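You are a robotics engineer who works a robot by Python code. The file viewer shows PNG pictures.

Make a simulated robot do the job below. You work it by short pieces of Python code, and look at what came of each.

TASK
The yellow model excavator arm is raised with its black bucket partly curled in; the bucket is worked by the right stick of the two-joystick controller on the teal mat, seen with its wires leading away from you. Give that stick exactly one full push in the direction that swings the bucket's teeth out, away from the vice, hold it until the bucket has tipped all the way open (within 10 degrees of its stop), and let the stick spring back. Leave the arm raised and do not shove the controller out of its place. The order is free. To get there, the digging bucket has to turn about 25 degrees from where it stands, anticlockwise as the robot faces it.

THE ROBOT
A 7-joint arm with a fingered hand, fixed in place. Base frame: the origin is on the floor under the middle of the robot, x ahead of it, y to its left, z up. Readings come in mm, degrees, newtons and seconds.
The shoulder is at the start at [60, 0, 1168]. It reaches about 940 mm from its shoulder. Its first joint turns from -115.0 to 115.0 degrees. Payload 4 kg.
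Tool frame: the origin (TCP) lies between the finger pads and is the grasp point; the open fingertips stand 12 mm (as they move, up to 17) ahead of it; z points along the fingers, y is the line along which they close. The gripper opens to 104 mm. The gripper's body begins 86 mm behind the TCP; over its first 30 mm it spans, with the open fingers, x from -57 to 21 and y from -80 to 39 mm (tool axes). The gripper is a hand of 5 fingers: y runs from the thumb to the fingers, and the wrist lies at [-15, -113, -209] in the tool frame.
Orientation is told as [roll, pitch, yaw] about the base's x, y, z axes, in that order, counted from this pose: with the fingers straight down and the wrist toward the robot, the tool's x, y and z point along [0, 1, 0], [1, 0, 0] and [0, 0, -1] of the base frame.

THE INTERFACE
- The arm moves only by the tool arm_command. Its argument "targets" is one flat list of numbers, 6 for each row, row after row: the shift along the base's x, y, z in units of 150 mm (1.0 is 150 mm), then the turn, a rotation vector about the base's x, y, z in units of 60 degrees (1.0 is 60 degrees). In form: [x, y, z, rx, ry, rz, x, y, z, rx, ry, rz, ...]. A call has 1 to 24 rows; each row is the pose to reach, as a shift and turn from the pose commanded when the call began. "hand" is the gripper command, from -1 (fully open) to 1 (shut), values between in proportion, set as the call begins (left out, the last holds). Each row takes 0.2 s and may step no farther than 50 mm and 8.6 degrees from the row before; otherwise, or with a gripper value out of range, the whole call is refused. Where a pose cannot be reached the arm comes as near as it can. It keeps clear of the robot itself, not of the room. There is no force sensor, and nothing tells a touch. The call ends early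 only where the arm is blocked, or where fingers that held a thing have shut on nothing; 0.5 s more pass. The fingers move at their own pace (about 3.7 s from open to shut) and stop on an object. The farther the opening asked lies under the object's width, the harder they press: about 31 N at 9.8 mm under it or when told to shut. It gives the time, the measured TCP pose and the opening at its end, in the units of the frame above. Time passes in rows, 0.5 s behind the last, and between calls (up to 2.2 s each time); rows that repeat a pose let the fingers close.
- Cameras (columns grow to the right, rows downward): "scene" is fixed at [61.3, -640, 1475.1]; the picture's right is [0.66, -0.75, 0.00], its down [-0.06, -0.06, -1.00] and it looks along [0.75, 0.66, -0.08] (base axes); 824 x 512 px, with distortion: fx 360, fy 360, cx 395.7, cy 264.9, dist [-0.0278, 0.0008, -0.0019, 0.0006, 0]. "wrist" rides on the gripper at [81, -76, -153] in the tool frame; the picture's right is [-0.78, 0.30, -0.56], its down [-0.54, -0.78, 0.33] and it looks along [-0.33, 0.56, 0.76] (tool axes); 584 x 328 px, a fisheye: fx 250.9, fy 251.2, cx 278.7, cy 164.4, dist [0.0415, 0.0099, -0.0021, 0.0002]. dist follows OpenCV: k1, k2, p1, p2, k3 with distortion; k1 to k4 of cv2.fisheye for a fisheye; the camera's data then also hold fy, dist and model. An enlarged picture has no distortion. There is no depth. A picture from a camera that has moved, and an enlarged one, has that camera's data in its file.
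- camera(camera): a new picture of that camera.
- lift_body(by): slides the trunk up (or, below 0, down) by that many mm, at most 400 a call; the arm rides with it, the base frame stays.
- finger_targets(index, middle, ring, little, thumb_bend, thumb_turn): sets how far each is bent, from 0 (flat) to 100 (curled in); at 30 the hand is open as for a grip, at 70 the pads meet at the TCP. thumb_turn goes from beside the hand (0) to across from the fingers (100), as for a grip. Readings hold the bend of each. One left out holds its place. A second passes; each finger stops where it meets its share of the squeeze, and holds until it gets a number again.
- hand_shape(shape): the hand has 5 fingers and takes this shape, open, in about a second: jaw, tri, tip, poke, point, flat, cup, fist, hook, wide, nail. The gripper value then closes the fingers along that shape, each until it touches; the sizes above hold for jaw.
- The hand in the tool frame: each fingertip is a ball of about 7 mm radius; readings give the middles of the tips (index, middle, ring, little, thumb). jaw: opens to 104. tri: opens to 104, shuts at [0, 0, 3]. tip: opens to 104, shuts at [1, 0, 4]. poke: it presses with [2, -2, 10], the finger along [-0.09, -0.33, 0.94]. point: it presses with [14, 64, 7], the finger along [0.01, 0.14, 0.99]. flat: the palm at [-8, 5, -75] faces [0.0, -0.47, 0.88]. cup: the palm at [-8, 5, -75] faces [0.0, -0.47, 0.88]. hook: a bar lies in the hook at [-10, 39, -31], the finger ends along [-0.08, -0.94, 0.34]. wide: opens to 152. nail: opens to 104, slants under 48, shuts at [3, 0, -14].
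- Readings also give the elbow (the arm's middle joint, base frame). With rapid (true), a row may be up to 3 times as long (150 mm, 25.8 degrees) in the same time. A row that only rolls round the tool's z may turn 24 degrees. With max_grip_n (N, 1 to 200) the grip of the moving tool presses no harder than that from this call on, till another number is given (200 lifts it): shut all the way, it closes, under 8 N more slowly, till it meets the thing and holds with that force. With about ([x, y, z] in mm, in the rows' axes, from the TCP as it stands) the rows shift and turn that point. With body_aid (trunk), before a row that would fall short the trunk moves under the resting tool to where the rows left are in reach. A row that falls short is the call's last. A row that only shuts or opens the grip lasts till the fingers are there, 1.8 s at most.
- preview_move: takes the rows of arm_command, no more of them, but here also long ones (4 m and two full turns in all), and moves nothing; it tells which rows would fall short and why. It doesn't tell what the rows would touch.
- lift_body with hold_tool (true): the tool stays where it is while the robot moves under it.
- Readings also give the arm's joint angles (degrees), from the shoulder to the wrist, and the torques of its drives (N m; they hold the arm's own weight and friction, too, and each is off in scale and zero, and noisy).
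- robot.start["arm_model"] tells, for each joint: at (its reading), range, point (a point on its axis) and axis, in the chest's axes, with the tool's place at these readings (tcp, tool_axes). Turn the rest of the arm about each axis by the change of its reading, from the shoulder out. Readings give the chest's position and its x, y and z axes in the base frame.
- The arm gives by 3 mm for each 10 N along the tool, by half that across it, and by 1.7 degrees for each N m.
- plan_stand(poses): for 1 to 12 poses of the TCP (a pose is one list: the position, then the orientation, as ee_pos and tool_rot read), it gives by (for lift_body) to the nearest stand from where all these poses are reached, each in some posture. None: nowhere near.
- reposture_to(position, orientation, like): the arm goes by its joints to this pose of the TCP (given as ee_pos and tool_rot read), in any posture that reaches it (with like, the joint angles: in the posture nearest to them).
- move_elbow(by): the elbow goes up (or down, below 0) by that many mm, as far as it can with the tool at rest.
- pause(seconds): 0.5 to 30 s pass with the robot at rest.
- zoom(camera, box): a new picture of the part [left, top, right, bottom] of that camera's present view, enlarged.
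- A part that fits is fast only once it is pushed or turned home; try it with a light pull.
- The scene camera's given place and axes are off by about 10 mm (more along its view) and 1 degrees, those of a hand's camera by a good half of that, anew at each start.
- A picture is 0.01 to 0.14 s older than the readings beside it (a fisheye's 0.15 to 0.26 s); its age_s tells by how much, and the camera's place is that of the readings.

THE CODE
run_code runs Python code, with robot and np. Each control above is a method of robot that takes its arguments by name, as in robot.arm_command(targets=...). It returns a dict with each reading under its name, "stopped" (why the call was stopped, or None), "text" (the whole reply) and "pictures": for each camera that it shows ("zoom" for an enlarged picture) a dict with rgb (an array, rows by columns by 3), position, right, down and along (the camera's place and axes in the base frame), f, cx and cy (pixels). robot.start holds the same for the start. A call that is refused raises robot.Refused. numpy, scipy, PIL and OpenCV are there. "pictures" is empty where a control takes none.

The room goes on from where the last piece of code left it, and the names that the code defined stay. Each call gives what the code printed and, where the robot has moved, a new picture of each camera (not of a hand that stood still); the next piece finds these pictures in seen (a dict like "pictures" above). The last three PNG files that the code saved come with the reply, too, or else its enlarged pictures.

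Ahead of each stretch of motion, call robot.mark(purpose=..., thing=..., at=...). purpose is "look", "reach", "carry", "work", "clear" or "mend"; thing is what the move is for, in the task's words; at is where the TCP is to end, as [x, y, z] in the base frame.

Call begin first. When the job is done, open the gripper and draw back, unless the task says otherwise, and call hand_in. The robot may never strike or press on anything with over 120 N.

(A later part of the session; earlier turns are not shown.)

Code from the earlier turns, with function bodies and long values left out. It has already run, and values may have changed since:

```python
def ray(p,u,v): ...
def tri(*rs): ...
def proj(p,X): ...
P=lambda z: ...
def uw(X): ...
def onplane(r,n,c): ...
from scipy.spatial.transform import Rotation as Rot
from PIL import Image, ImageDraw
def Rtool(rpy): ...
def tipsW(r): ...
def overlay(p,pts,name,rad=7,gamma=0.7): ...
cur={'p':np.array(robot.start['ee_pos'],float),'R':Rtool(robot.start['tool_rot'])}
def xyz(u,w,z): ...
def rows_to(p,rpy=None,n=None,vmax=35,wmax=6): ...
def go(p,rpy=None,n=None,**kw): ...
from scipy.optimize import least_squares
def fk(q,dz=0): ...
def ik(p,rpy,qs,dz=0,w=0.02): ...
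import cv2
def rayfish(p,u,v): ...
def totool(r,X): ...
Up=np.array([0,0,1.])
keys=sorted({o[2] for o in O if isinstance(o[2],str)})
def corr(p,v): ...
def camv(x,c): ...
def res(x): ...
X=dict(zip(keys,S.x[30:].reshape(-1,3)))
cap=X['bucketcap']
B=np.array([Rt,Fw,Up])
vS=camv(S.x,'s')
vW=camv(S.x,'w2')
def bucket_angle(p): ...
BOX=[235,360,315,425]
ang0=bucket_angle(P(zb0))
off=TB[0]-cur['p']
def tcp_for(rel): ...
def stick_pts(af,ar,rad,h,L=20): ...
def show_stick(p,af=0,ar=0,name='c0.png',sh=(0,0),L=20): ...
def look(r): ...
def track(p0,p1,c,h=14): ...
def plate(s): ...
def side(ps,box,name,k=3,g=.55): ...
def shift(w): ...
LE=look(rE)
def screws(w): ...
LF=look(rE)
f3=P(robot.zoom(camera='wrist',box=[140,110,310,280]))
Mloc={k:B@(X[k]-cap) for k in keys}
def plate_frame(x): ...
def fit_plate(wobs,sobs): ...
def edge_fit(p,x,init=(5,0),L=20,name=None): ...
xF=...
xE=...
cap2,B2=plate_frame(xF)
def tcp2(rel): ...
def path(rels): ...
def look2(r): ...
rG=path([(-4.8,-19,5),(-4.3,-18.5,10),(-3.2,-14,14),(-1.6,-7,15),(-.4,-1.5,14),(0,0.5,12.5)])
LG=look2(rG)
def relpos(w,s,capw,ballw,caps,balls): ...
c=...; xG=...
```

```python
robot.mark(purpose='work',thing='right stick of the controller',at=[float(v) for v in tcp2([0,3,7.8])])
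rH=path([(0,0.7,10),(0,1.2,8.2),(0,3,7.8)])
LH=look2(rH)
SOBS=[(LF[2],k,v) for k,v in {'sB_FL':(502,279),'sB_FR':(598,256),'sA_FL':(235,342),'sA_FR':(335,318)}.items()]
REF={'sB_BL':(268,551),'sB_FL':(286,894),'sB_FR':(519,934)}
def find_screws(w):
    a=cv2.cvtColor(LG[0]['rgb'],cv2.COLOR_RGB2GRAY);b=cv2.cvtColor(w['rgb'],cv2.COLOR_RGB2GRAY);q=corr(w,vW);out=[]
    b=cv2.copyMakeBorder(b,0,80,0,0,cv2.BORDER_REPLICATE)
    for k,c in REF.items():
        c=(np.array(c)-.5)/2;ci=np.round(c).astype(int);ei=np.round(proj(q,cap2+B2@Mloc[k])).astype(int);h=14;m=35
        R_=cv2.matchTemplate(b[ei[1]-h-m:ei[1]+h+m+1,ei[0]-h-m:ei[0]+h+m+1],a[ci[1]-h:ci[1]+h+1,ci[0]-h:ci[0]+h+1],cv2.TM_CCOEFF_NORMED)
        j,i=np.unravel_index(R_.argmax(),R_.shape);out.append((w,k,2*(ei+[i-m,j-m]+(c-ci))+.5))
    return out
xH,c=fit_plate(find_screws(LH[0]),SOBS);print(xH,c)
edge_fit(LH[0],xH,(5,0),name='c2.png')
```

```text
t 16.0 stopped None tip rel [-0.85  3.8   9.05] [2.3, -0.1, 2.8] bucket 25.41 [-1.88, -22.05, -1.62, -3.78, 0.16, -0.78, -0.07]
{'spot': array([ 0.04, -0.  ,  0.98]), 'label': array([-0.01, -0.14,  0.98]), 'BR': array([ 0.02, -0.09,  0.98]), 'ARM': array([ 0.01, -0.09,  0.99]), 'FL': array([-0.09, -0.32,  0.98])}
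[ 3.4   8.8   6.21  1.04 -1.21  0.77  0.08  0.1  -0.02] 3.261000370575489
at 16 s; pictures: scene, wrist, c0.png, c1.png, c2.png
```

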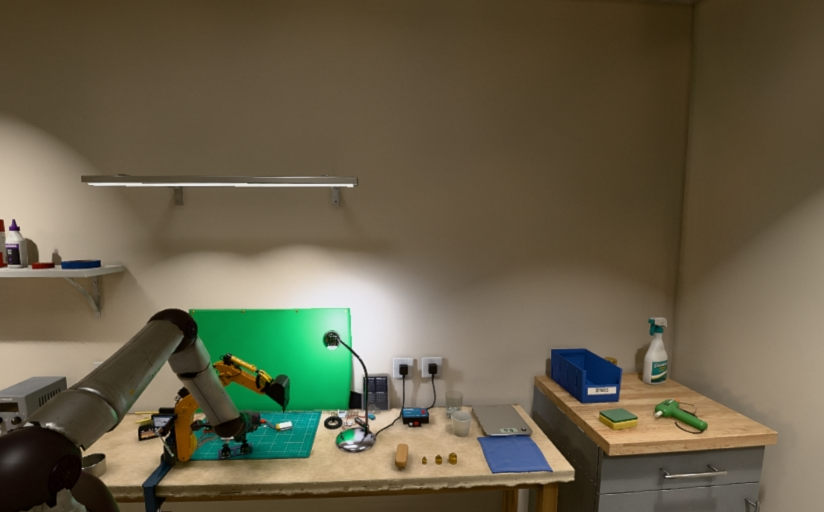

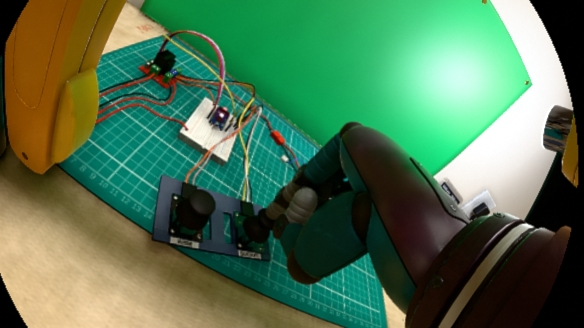

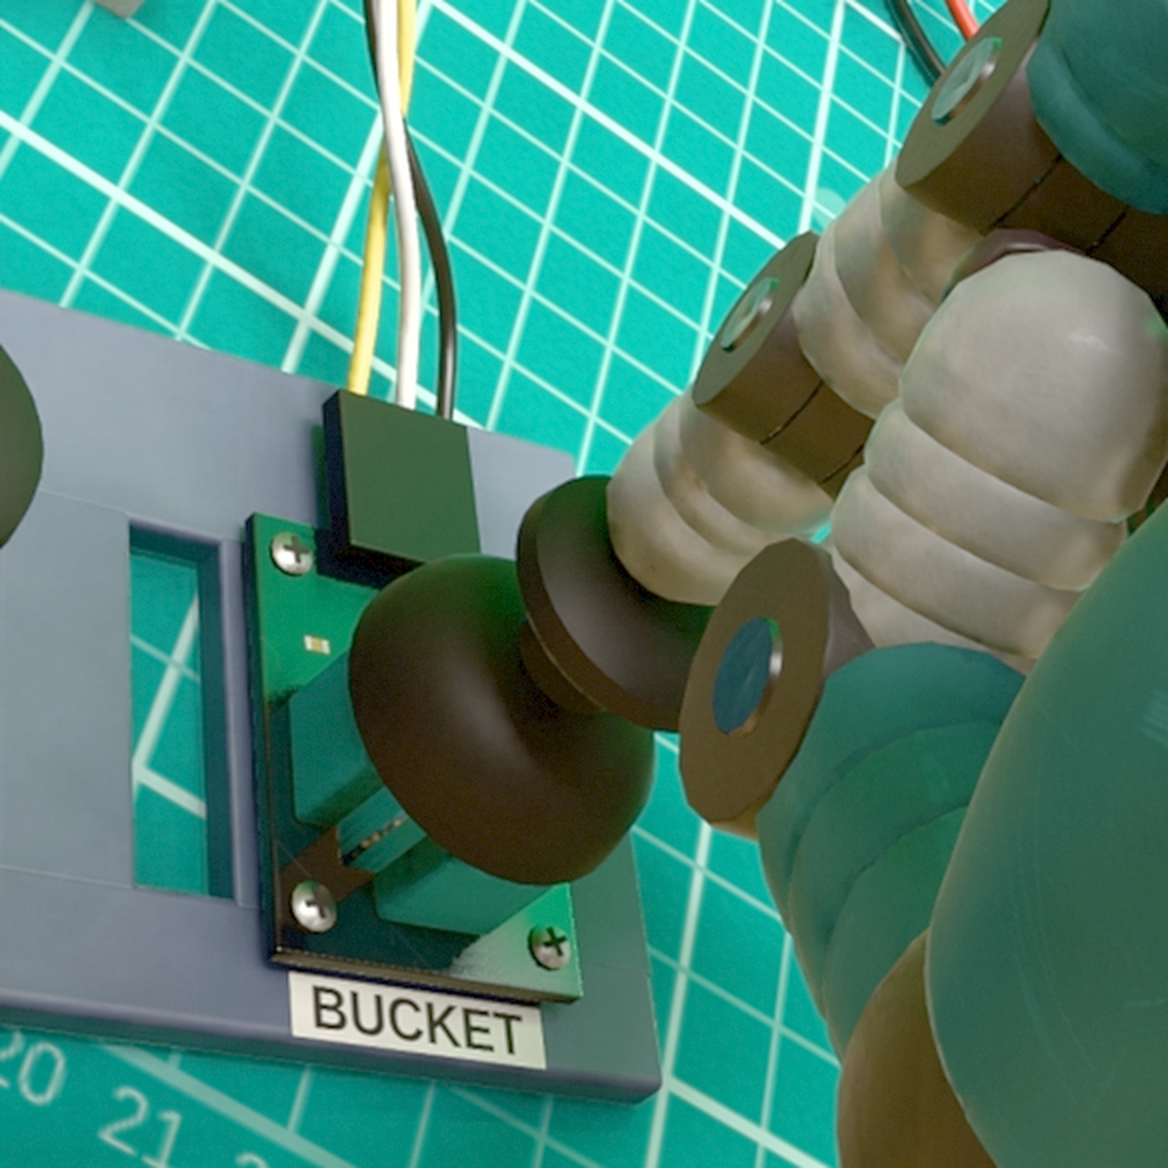

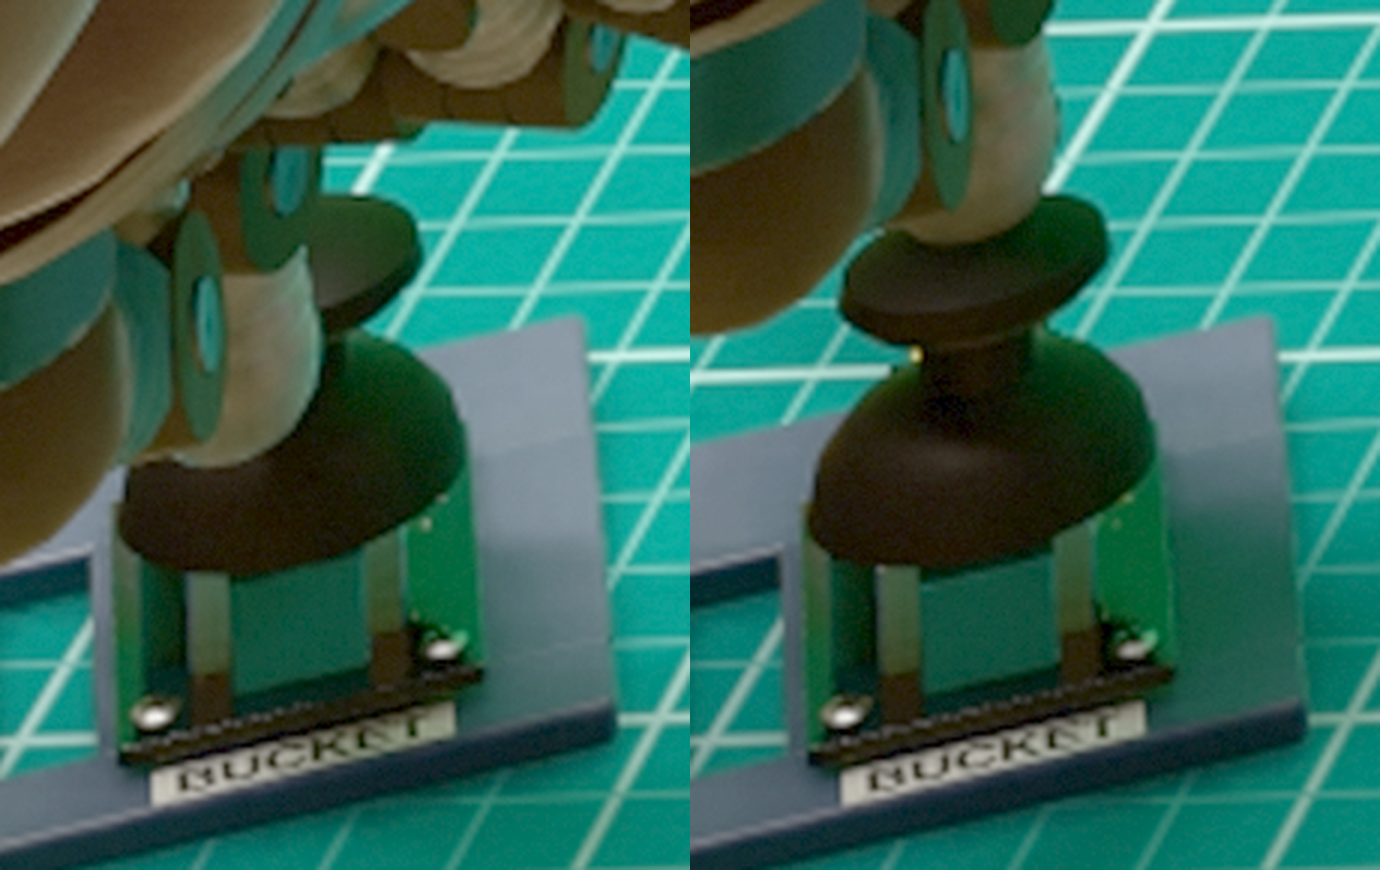

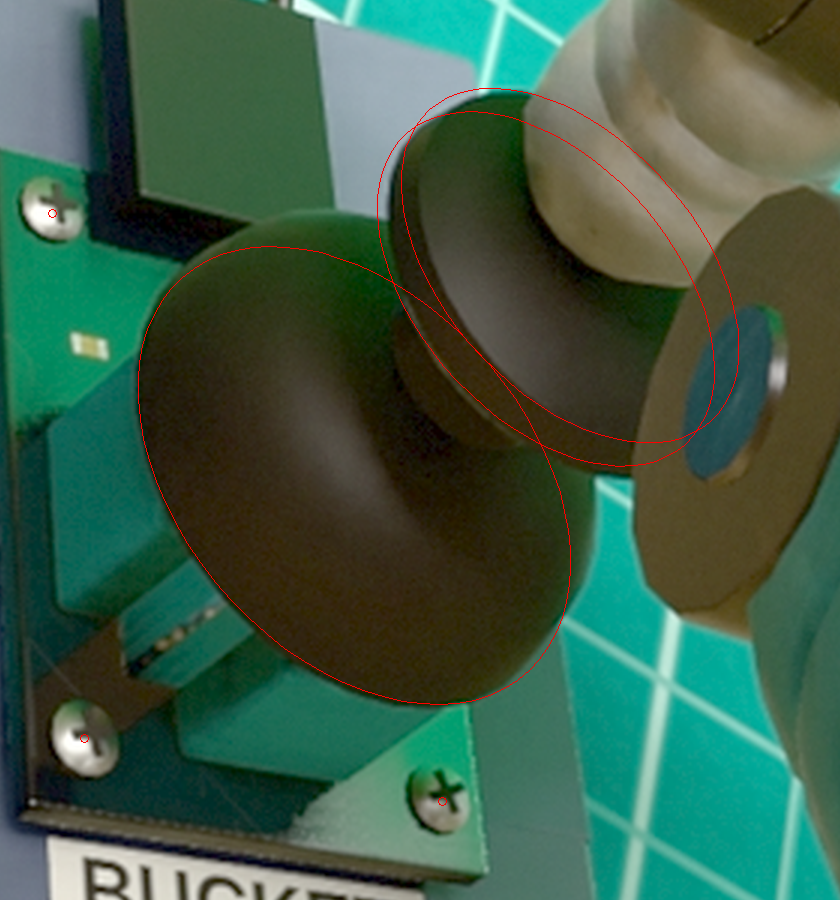

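```python
robot.mark(purpose='work',thing='right stick of the controller',at=[float(v) for v in tcp2([0,9,5.6])])
rI=path([(0,5,7.0),(0,7,6.3),(0,9,5.6)])
LI=look2(rI)
xI,c=fit_plate(find_screws(LI[0]),SOBS);print(xI,c)
edge_fit(LI[0],xI,(19,0),name='c2.png')
```

```text
t 17.0 stopped None tip rel [-1.19  7.5   7.42] [2.2, -0.7, 2.8] bucket 25.47 [-1.57, -22.51, -0.91, -2.4, 0.05, -0.68, -0.03]
{'spot': array([-0.03, -0.12,  0.99]), 'label': array([ 0.  , -0.17,  0.98]), 'BR': array([ 0.08, -0.16,  0.9 ]), 'ARM': array([ 0.03, -0.14,  0.99]), 'FL': array([-0.06, -0.37,  0.98])}
[ 3.43  8.75  6.1   0.07 -0.92  0.82  0.06  0.01 -0.01] 2.3632821202368235
at 17 s; pictures: scene, wrist, c0.png, c1.png, c2.png
```

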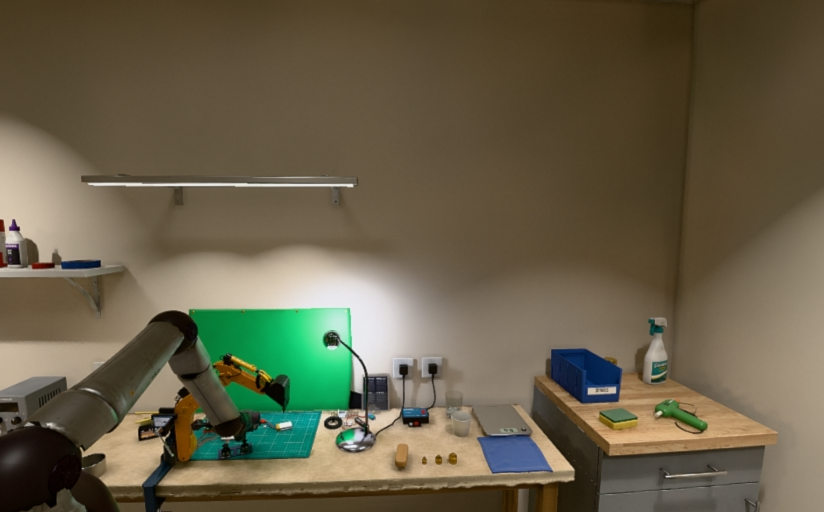

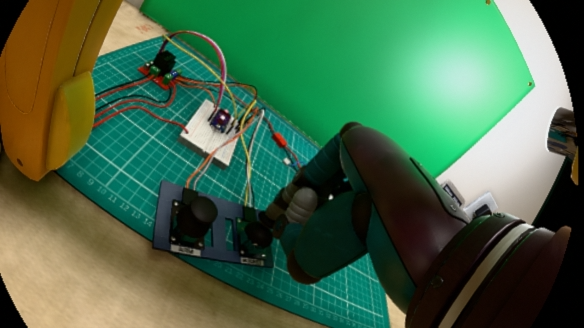

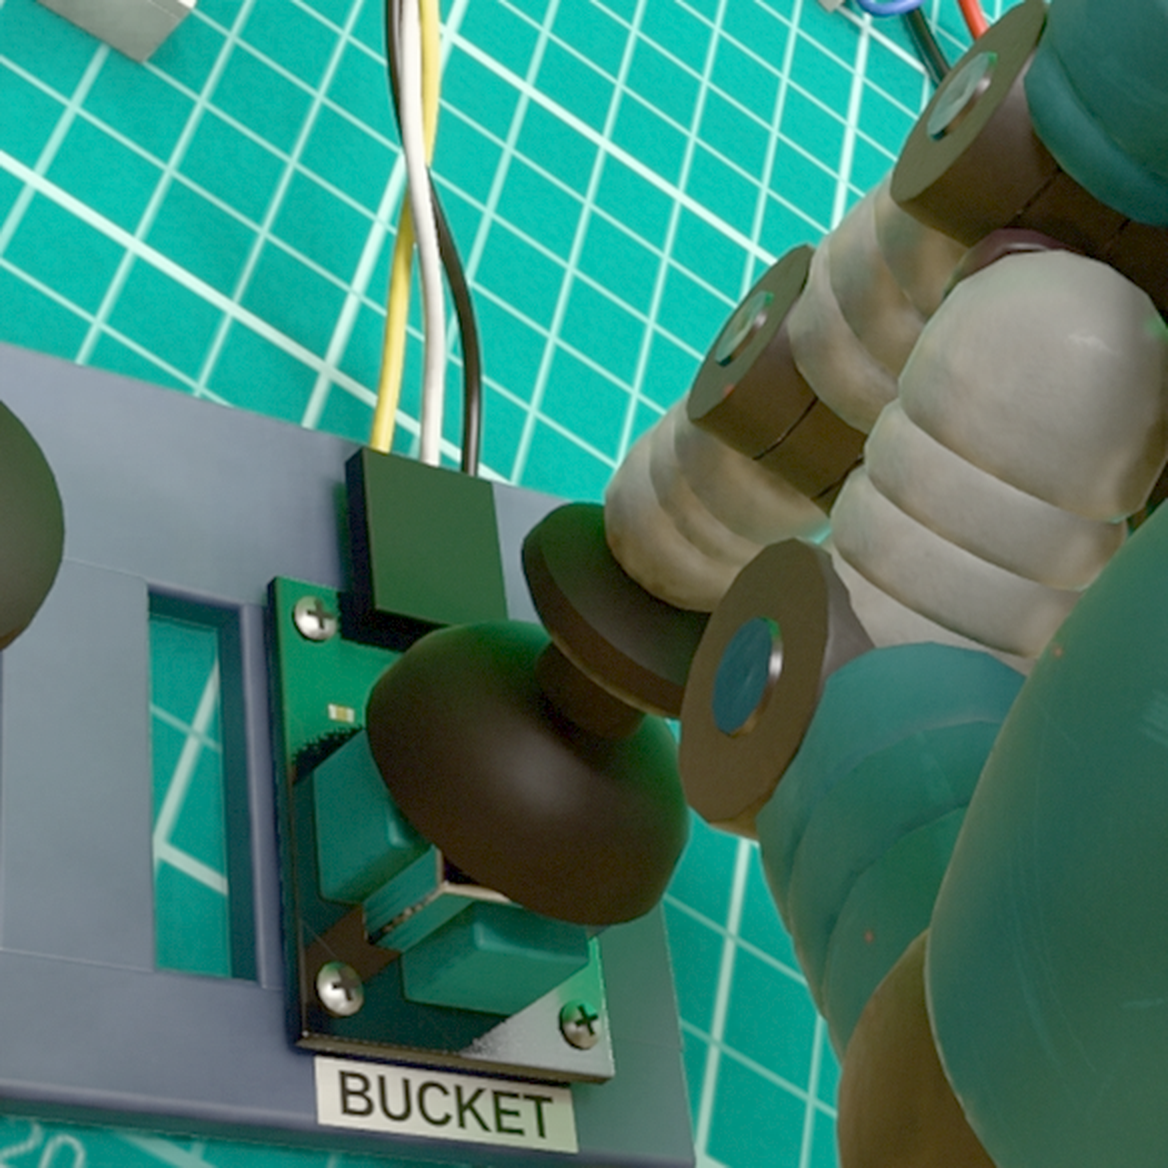

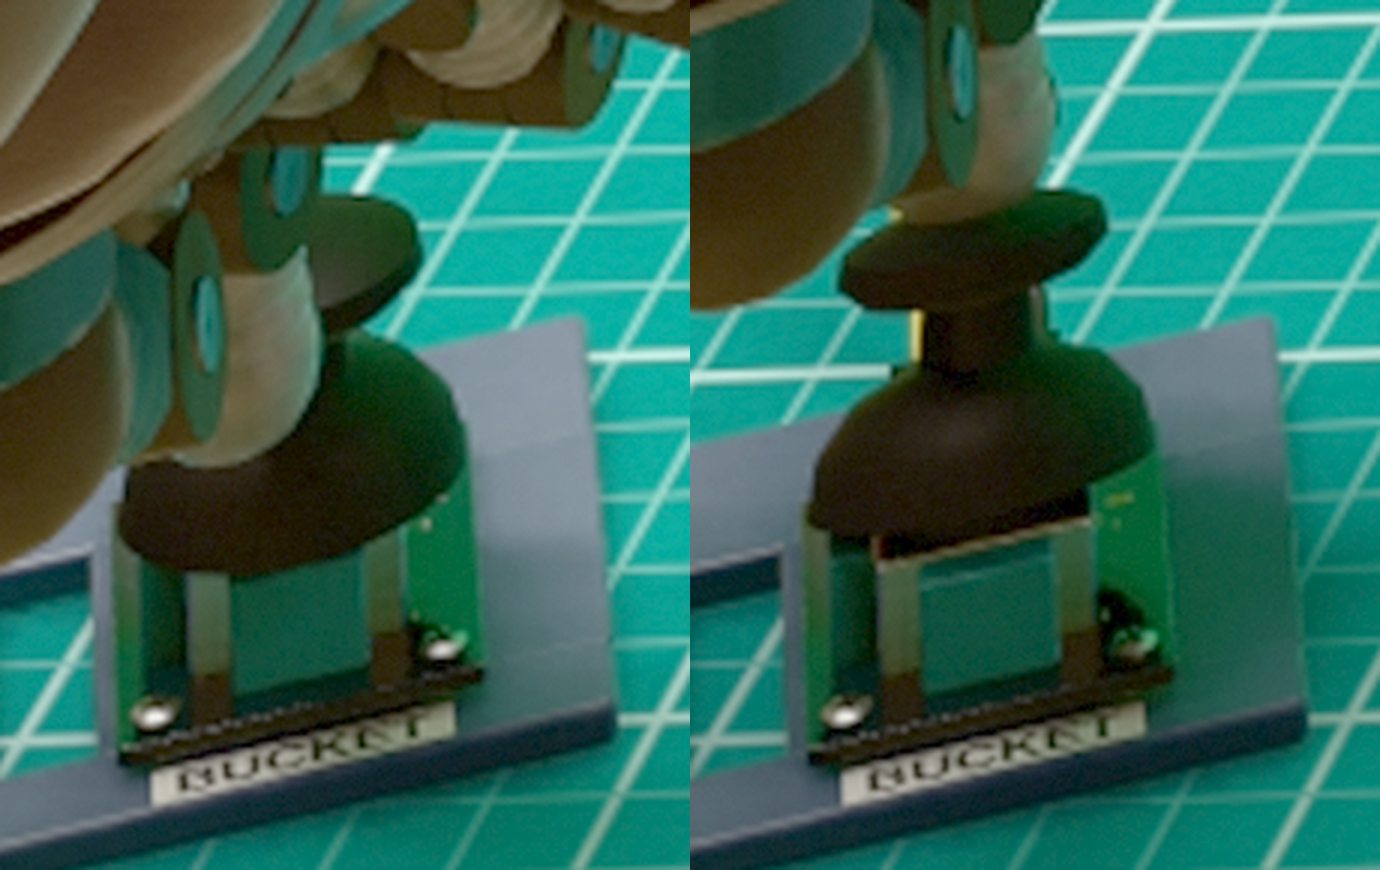

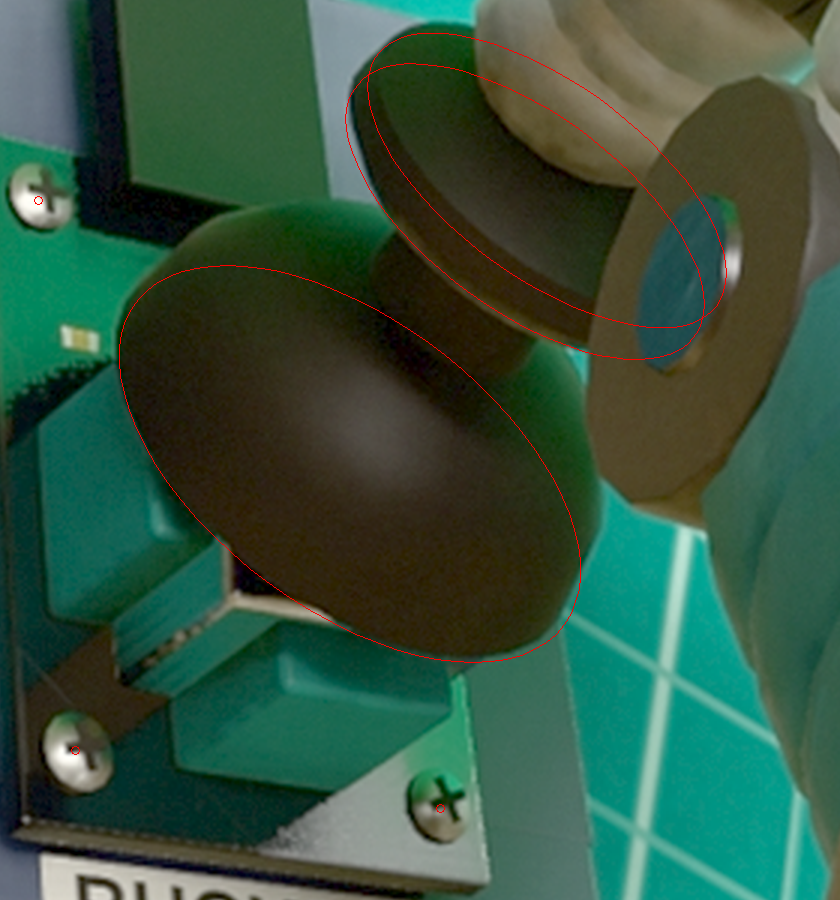

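```python
robot.mark(purpose='work',thing='right stick of the controller',at=[float(v) for v in tcp2([0,13,3.5])])
rJ=path([(0,10.5,4.85),(0,12,4.05),(0,13,3.5)])
LJ=look2(rJ)
xJ,c=fit_plate(find_screws(LJ[0]),SOBS);print(xJ,c)
Image.fromarray(np.hstack([np.array(edge_fit(LJ[0],xJ,(a,0))) for a in (25,30)])).save('c2.png')
side([LG[2],LI[2],LJ[2]],(470,40,670,330),'c1.png',k=3)
```

```text
t 18.1 stopped None tip rel [-1.57 15.34  2.6 ] [2.6, 2.4, 4.6] bucket 25.53 [-2.11, -22.48, -1.64, -3.38, 0.18, -0.96, -0.06]
{'spot': array([-0.03, -0.23,  0.98]), 'label': array([-0.01, -0.2 ,  0.98]), 'BR': array([ 0.21, -0.19,  0.86]), 'ARM': array([ 0.05, -0.2 ,  0.99]), 'FL': array([-0.07, -0.48,  0.97])}
[ 3.45  8.72  6.06  0.1  -1.42  0.64  0.11  0.01 -0.  ] 2.4467634995780307
at 18 s; pictures: scene, wrist, c0.png, c2.png, c1.png
```

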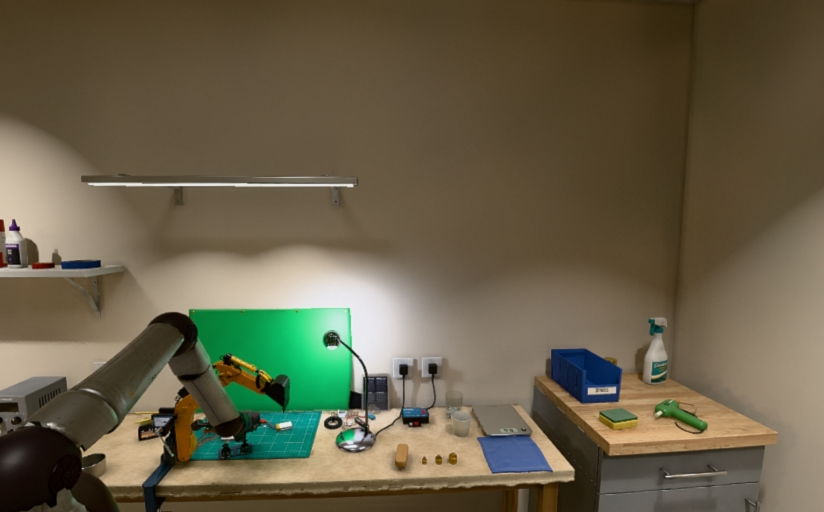

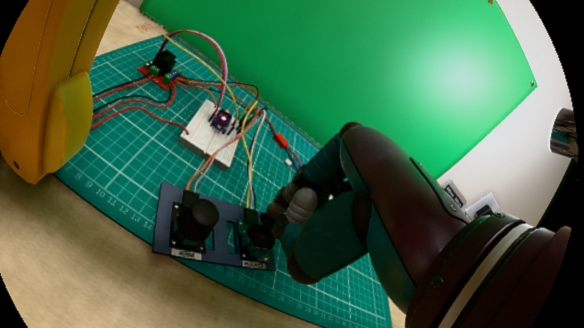

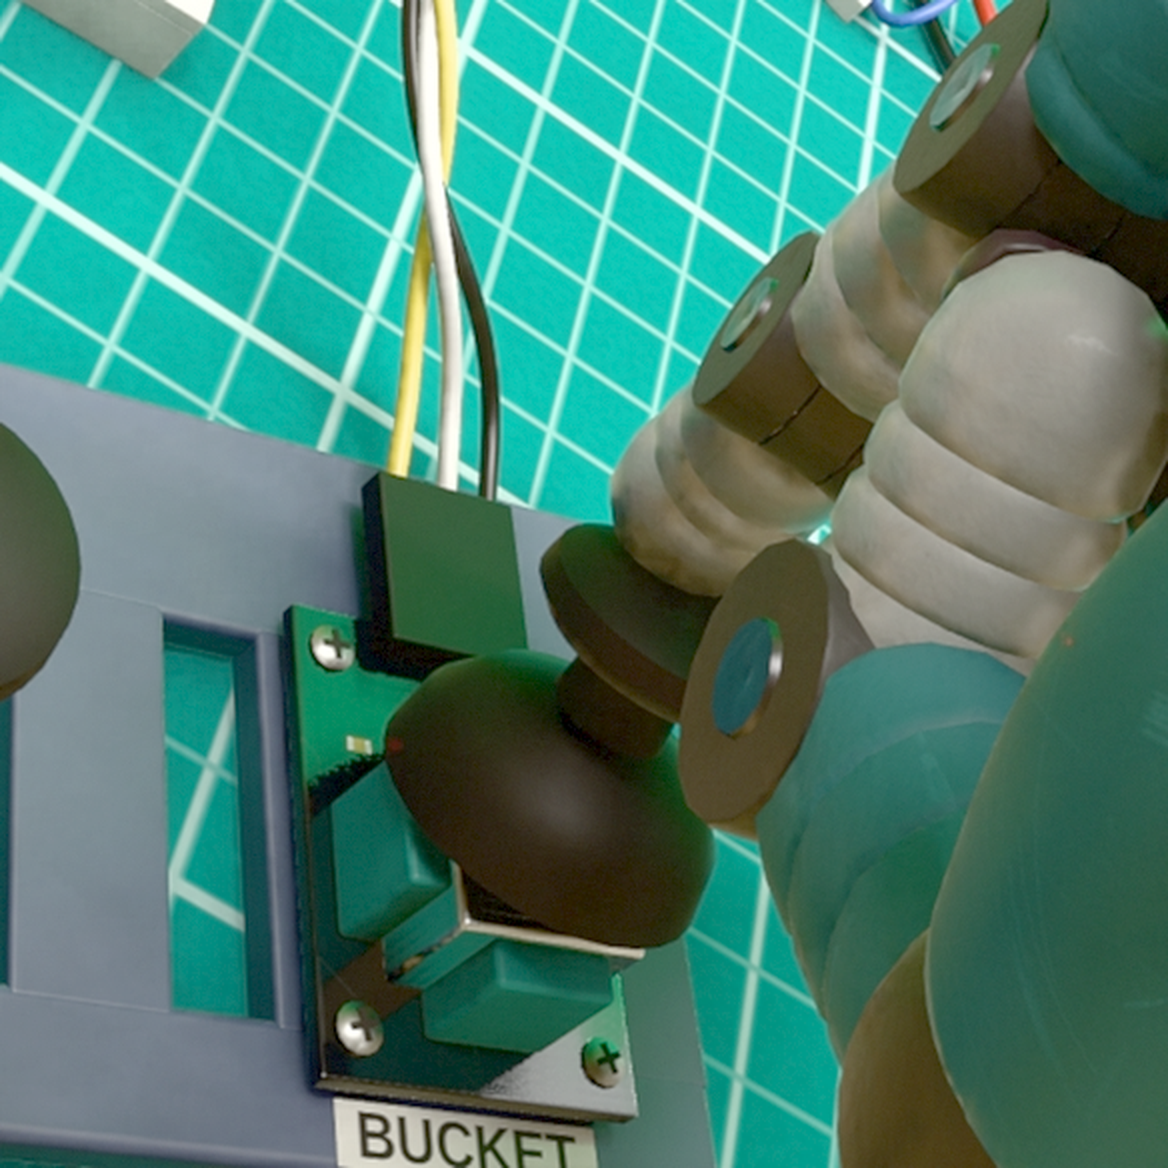

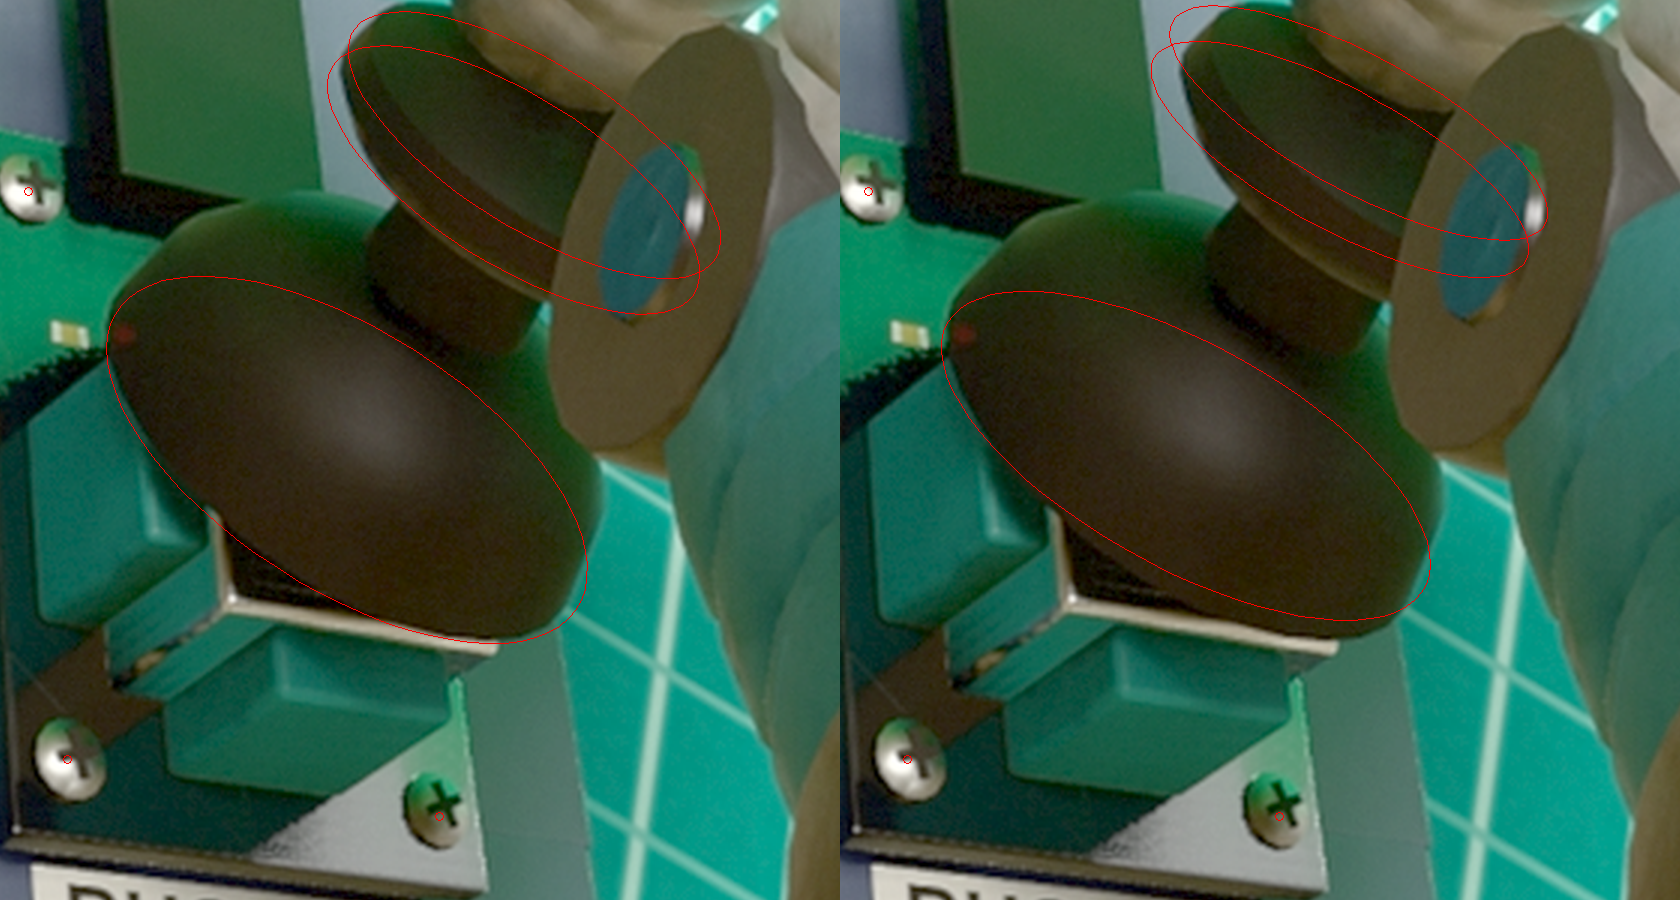

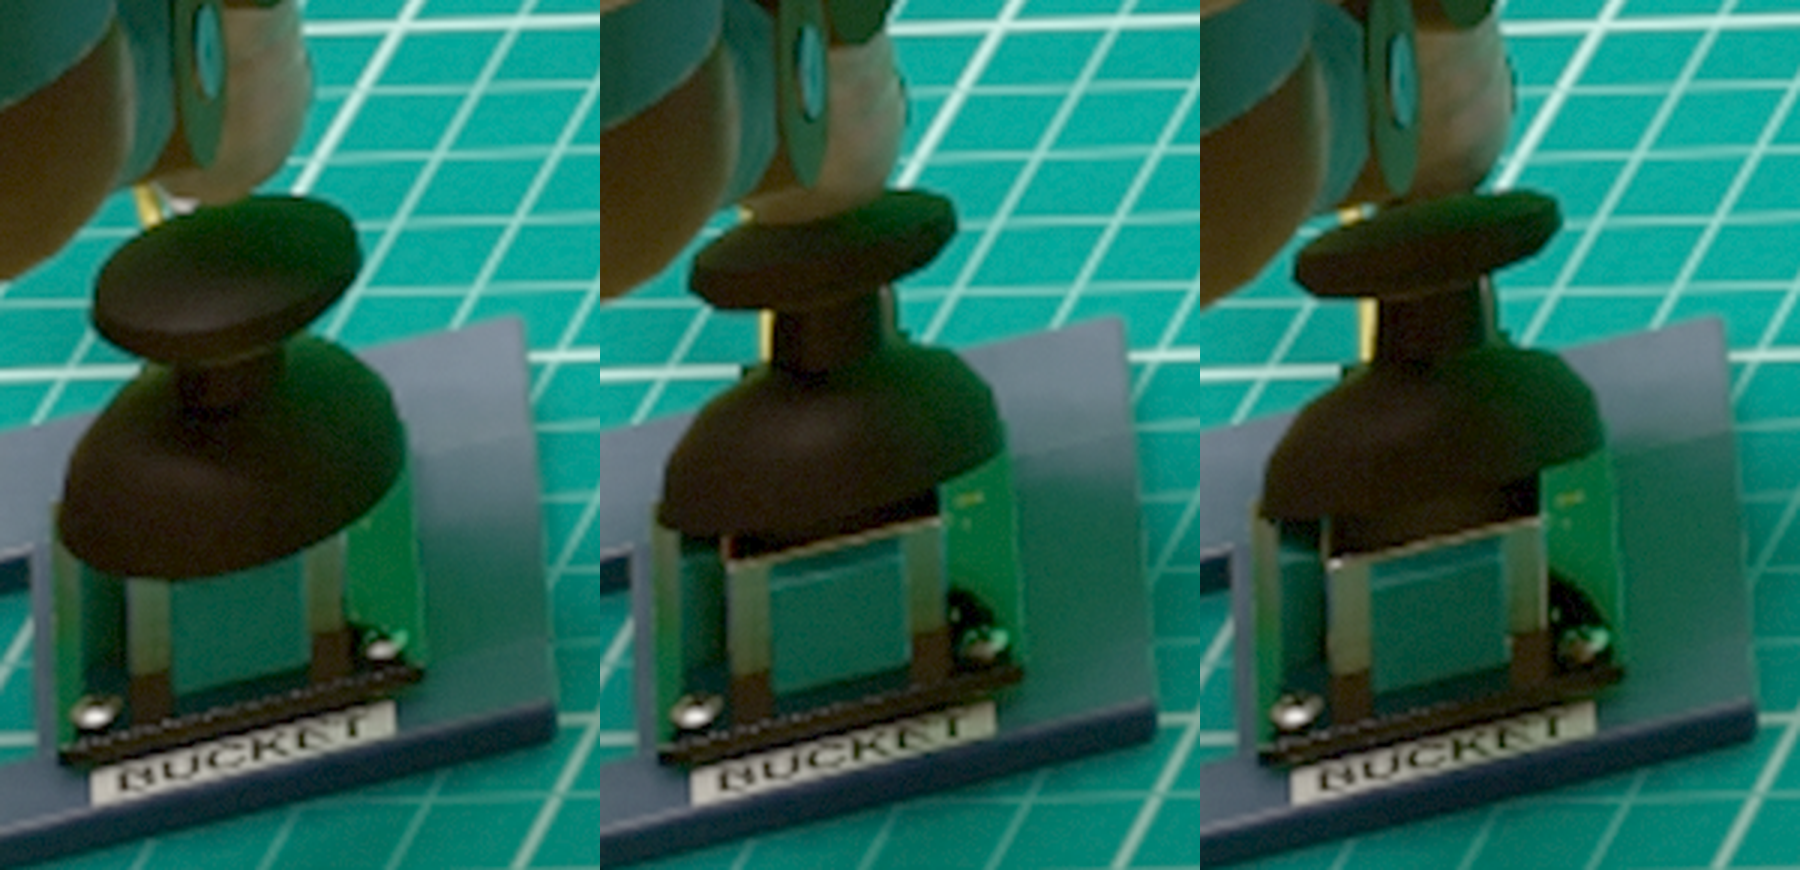

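```python
LK=look2(rJ)
xK,c=fit_plate(find_screws(LK[0]),SOBS);print(xK,c)
def scene_fit(p,af,ar=0,L=20):
    q=corr(p,vS);im=Image.fromarray((255*(p['rgb']/255.)**.5).astype('uint8')).resize((824*4,511*4),Image.LANCZOS);d=ImageDraw.Draw(im)
    Rr=B2@Rot.from_rotvec([-af,ar,0],degrees=True).as_matrix()
    for rad,h in((10,1),(10,-1),(13,-17.3)):
        d.line([tuple(4*proj(q,cap2-L*Up+Rr@[rad*np.cos(t),rad*np.sin(t),h+L])+1.5) for t in np.radians(np.arange(0,361,5))],fill=(255,0,0))
    return np.array(im.crop((4*478,4*70,4*618,4*260)))
Image.fromarray(np.hstack([scene_fit(LG[2],0),scene_fit(LI[2],19),scene_fit(LK[2],25)])).save('c1.png')
edge_fit(LK[0],xK,(25,1),name='c0.png');overlay(LK[1],[],'c2.png',gamma=1)
print(robot.preview_move(targets=[0]*6)['text'])
```

```text
t 18.1 stopped None tip rel [-1.57 15.34  2.6 ] [2.6, 2.4, 4.6] bucket 25.47 [-2.11, -22.48, -1.64, -3.38, 0.18, -0.96, -0.06]
{'spot': array([-0.03, -0.22,  0.98]), 'label': array([-0.01, -0.2 ,  0.98]), 'BR': array([ 0.18, -0.19,  0.86]), 'ARM': array([ 0.05, -0.2 ,  0.99]), 'FL': array([-0.08, -0.46,  0.97])}
[ 3.45  8.72  6.06  0.09 -1.42  0.64  0.11  0.01 -0.  ] 2.4426708281619587
every row is in reach
fingertips at the last pose, as now bent (base frame): [[571.0, 480.0, 800.0], [563.0, 455.0, 845.0], [571.0, 440.0, 852.0], [577.0, 429.0, 858.0], [554.0, 467.0, 840.0]]
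at 18 s; pictures: scene, wrist, c1.png, c0.png, c2.png
```

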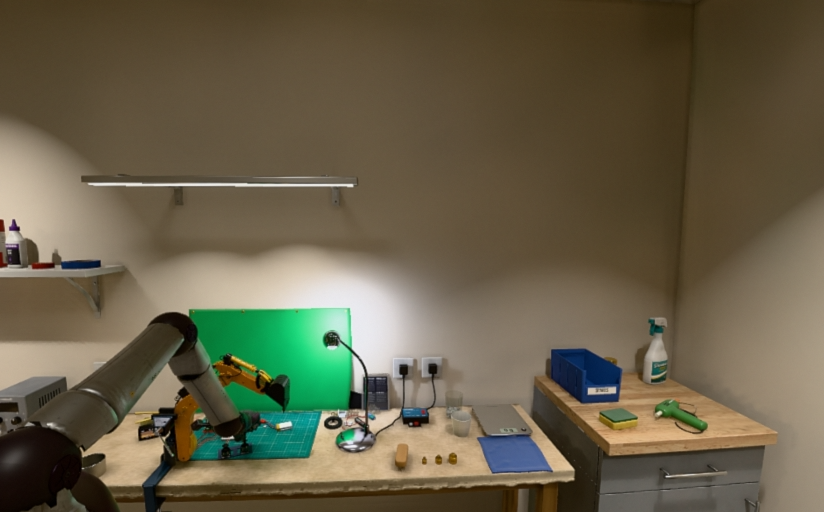

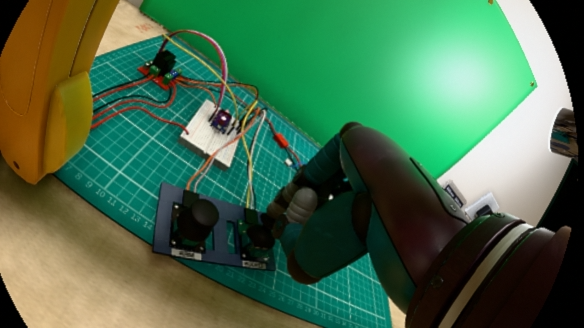

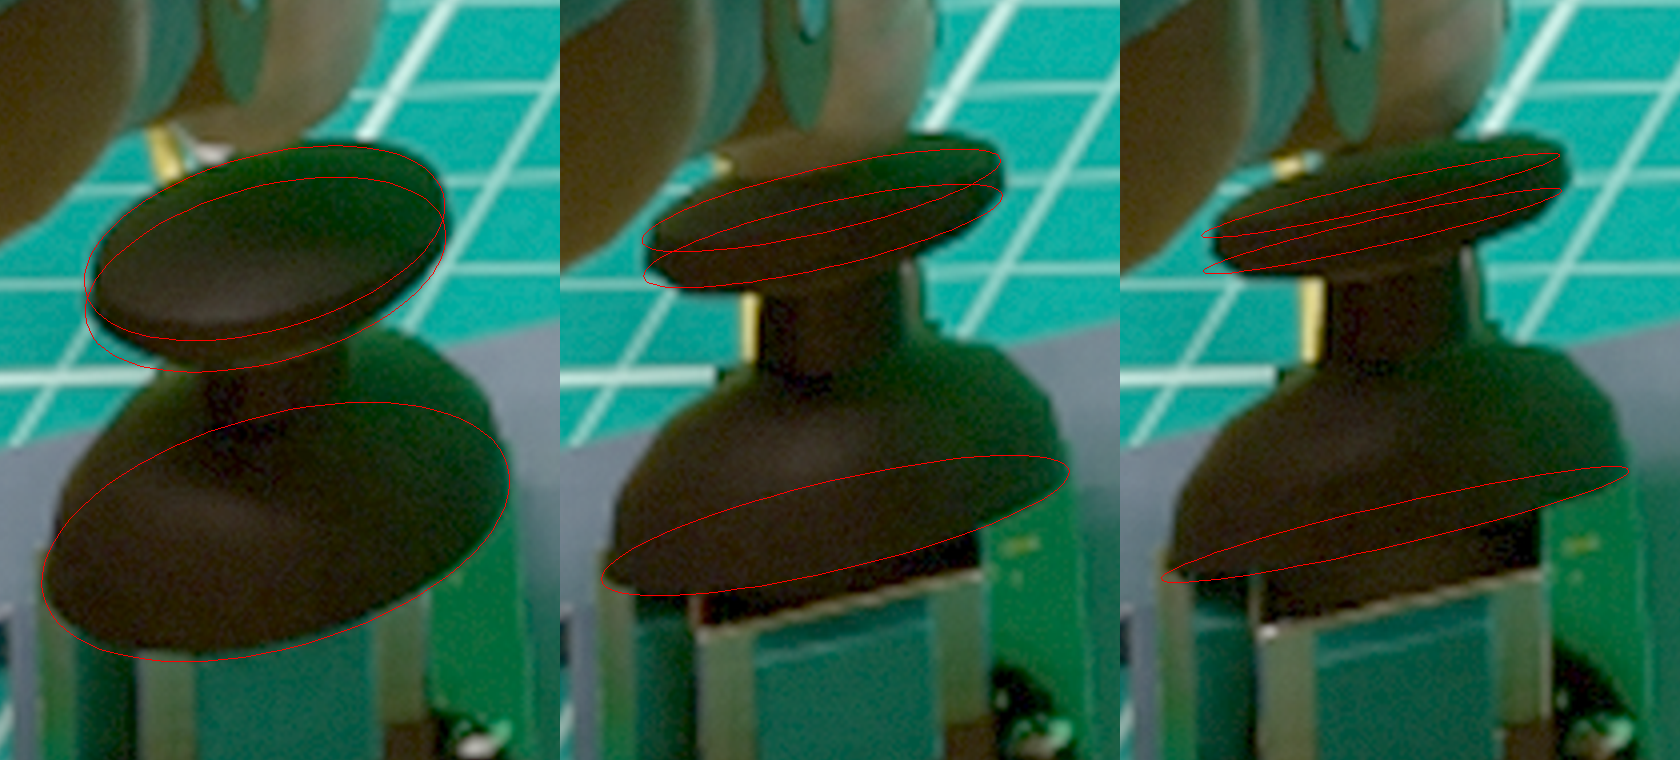

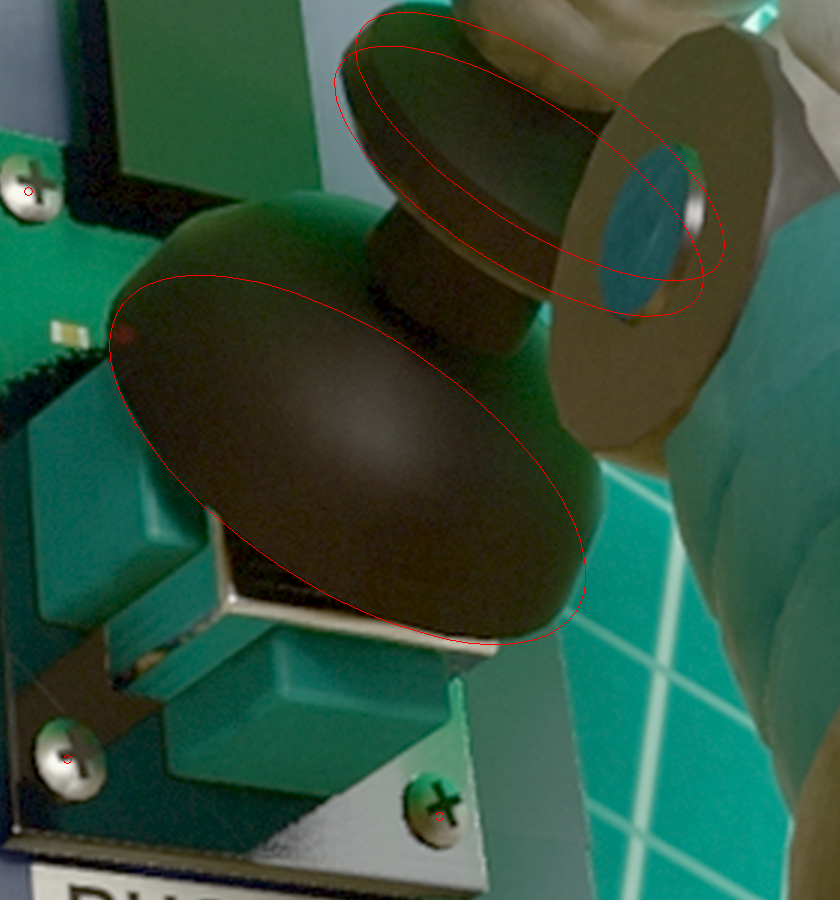

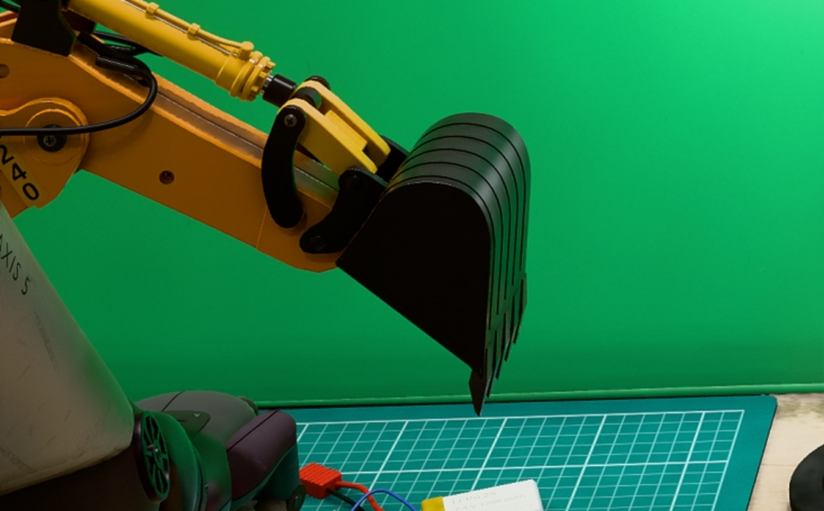

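```python
robot.mark(purpose='work',thing='right stick of the controller',at=[float(v) for v in tcp2([0,13.5,2.2])])
rL=path([(0,13.5,2.2)])
LL=look2(rL)
xL,c=fit_plate(find_screws(LL[0]),SOBS);print(xL,c)
Image.fromarray(np.hstack([scene_fit(LK[2],25),scene_fit(LL[2],25)])).save('c1.png')
edge_fit(LL[0],xL,(25,1),name='c0.png')
```

```text
t 18.9 stopped None tip rel [-0.25 14.91  4.54] [1.8, 1.5, 2.9] bucket 25.47 [-2.0, -21.58, -1.32, -3.29, 0.15, -0.77, -0.07]
{'spot': array([-0.01, -0.2 ,  0.97]), 'label': array([-0.02, -0.23,  0.98]), 'BR': array([ 0.22, -0.22,  0.83]), 'ARM': array([ 0.07, -0.23,  0.98]), 'FL': array([ 0.22, -0.51,  0.97])}
[ 3.45  8.72  6.05 -0.1  -1.26  0.6   0.1   0.    0.  ] 1.9141326466335926
at 19 s; pictures: scene, wrist, c1.png, c0.png
```

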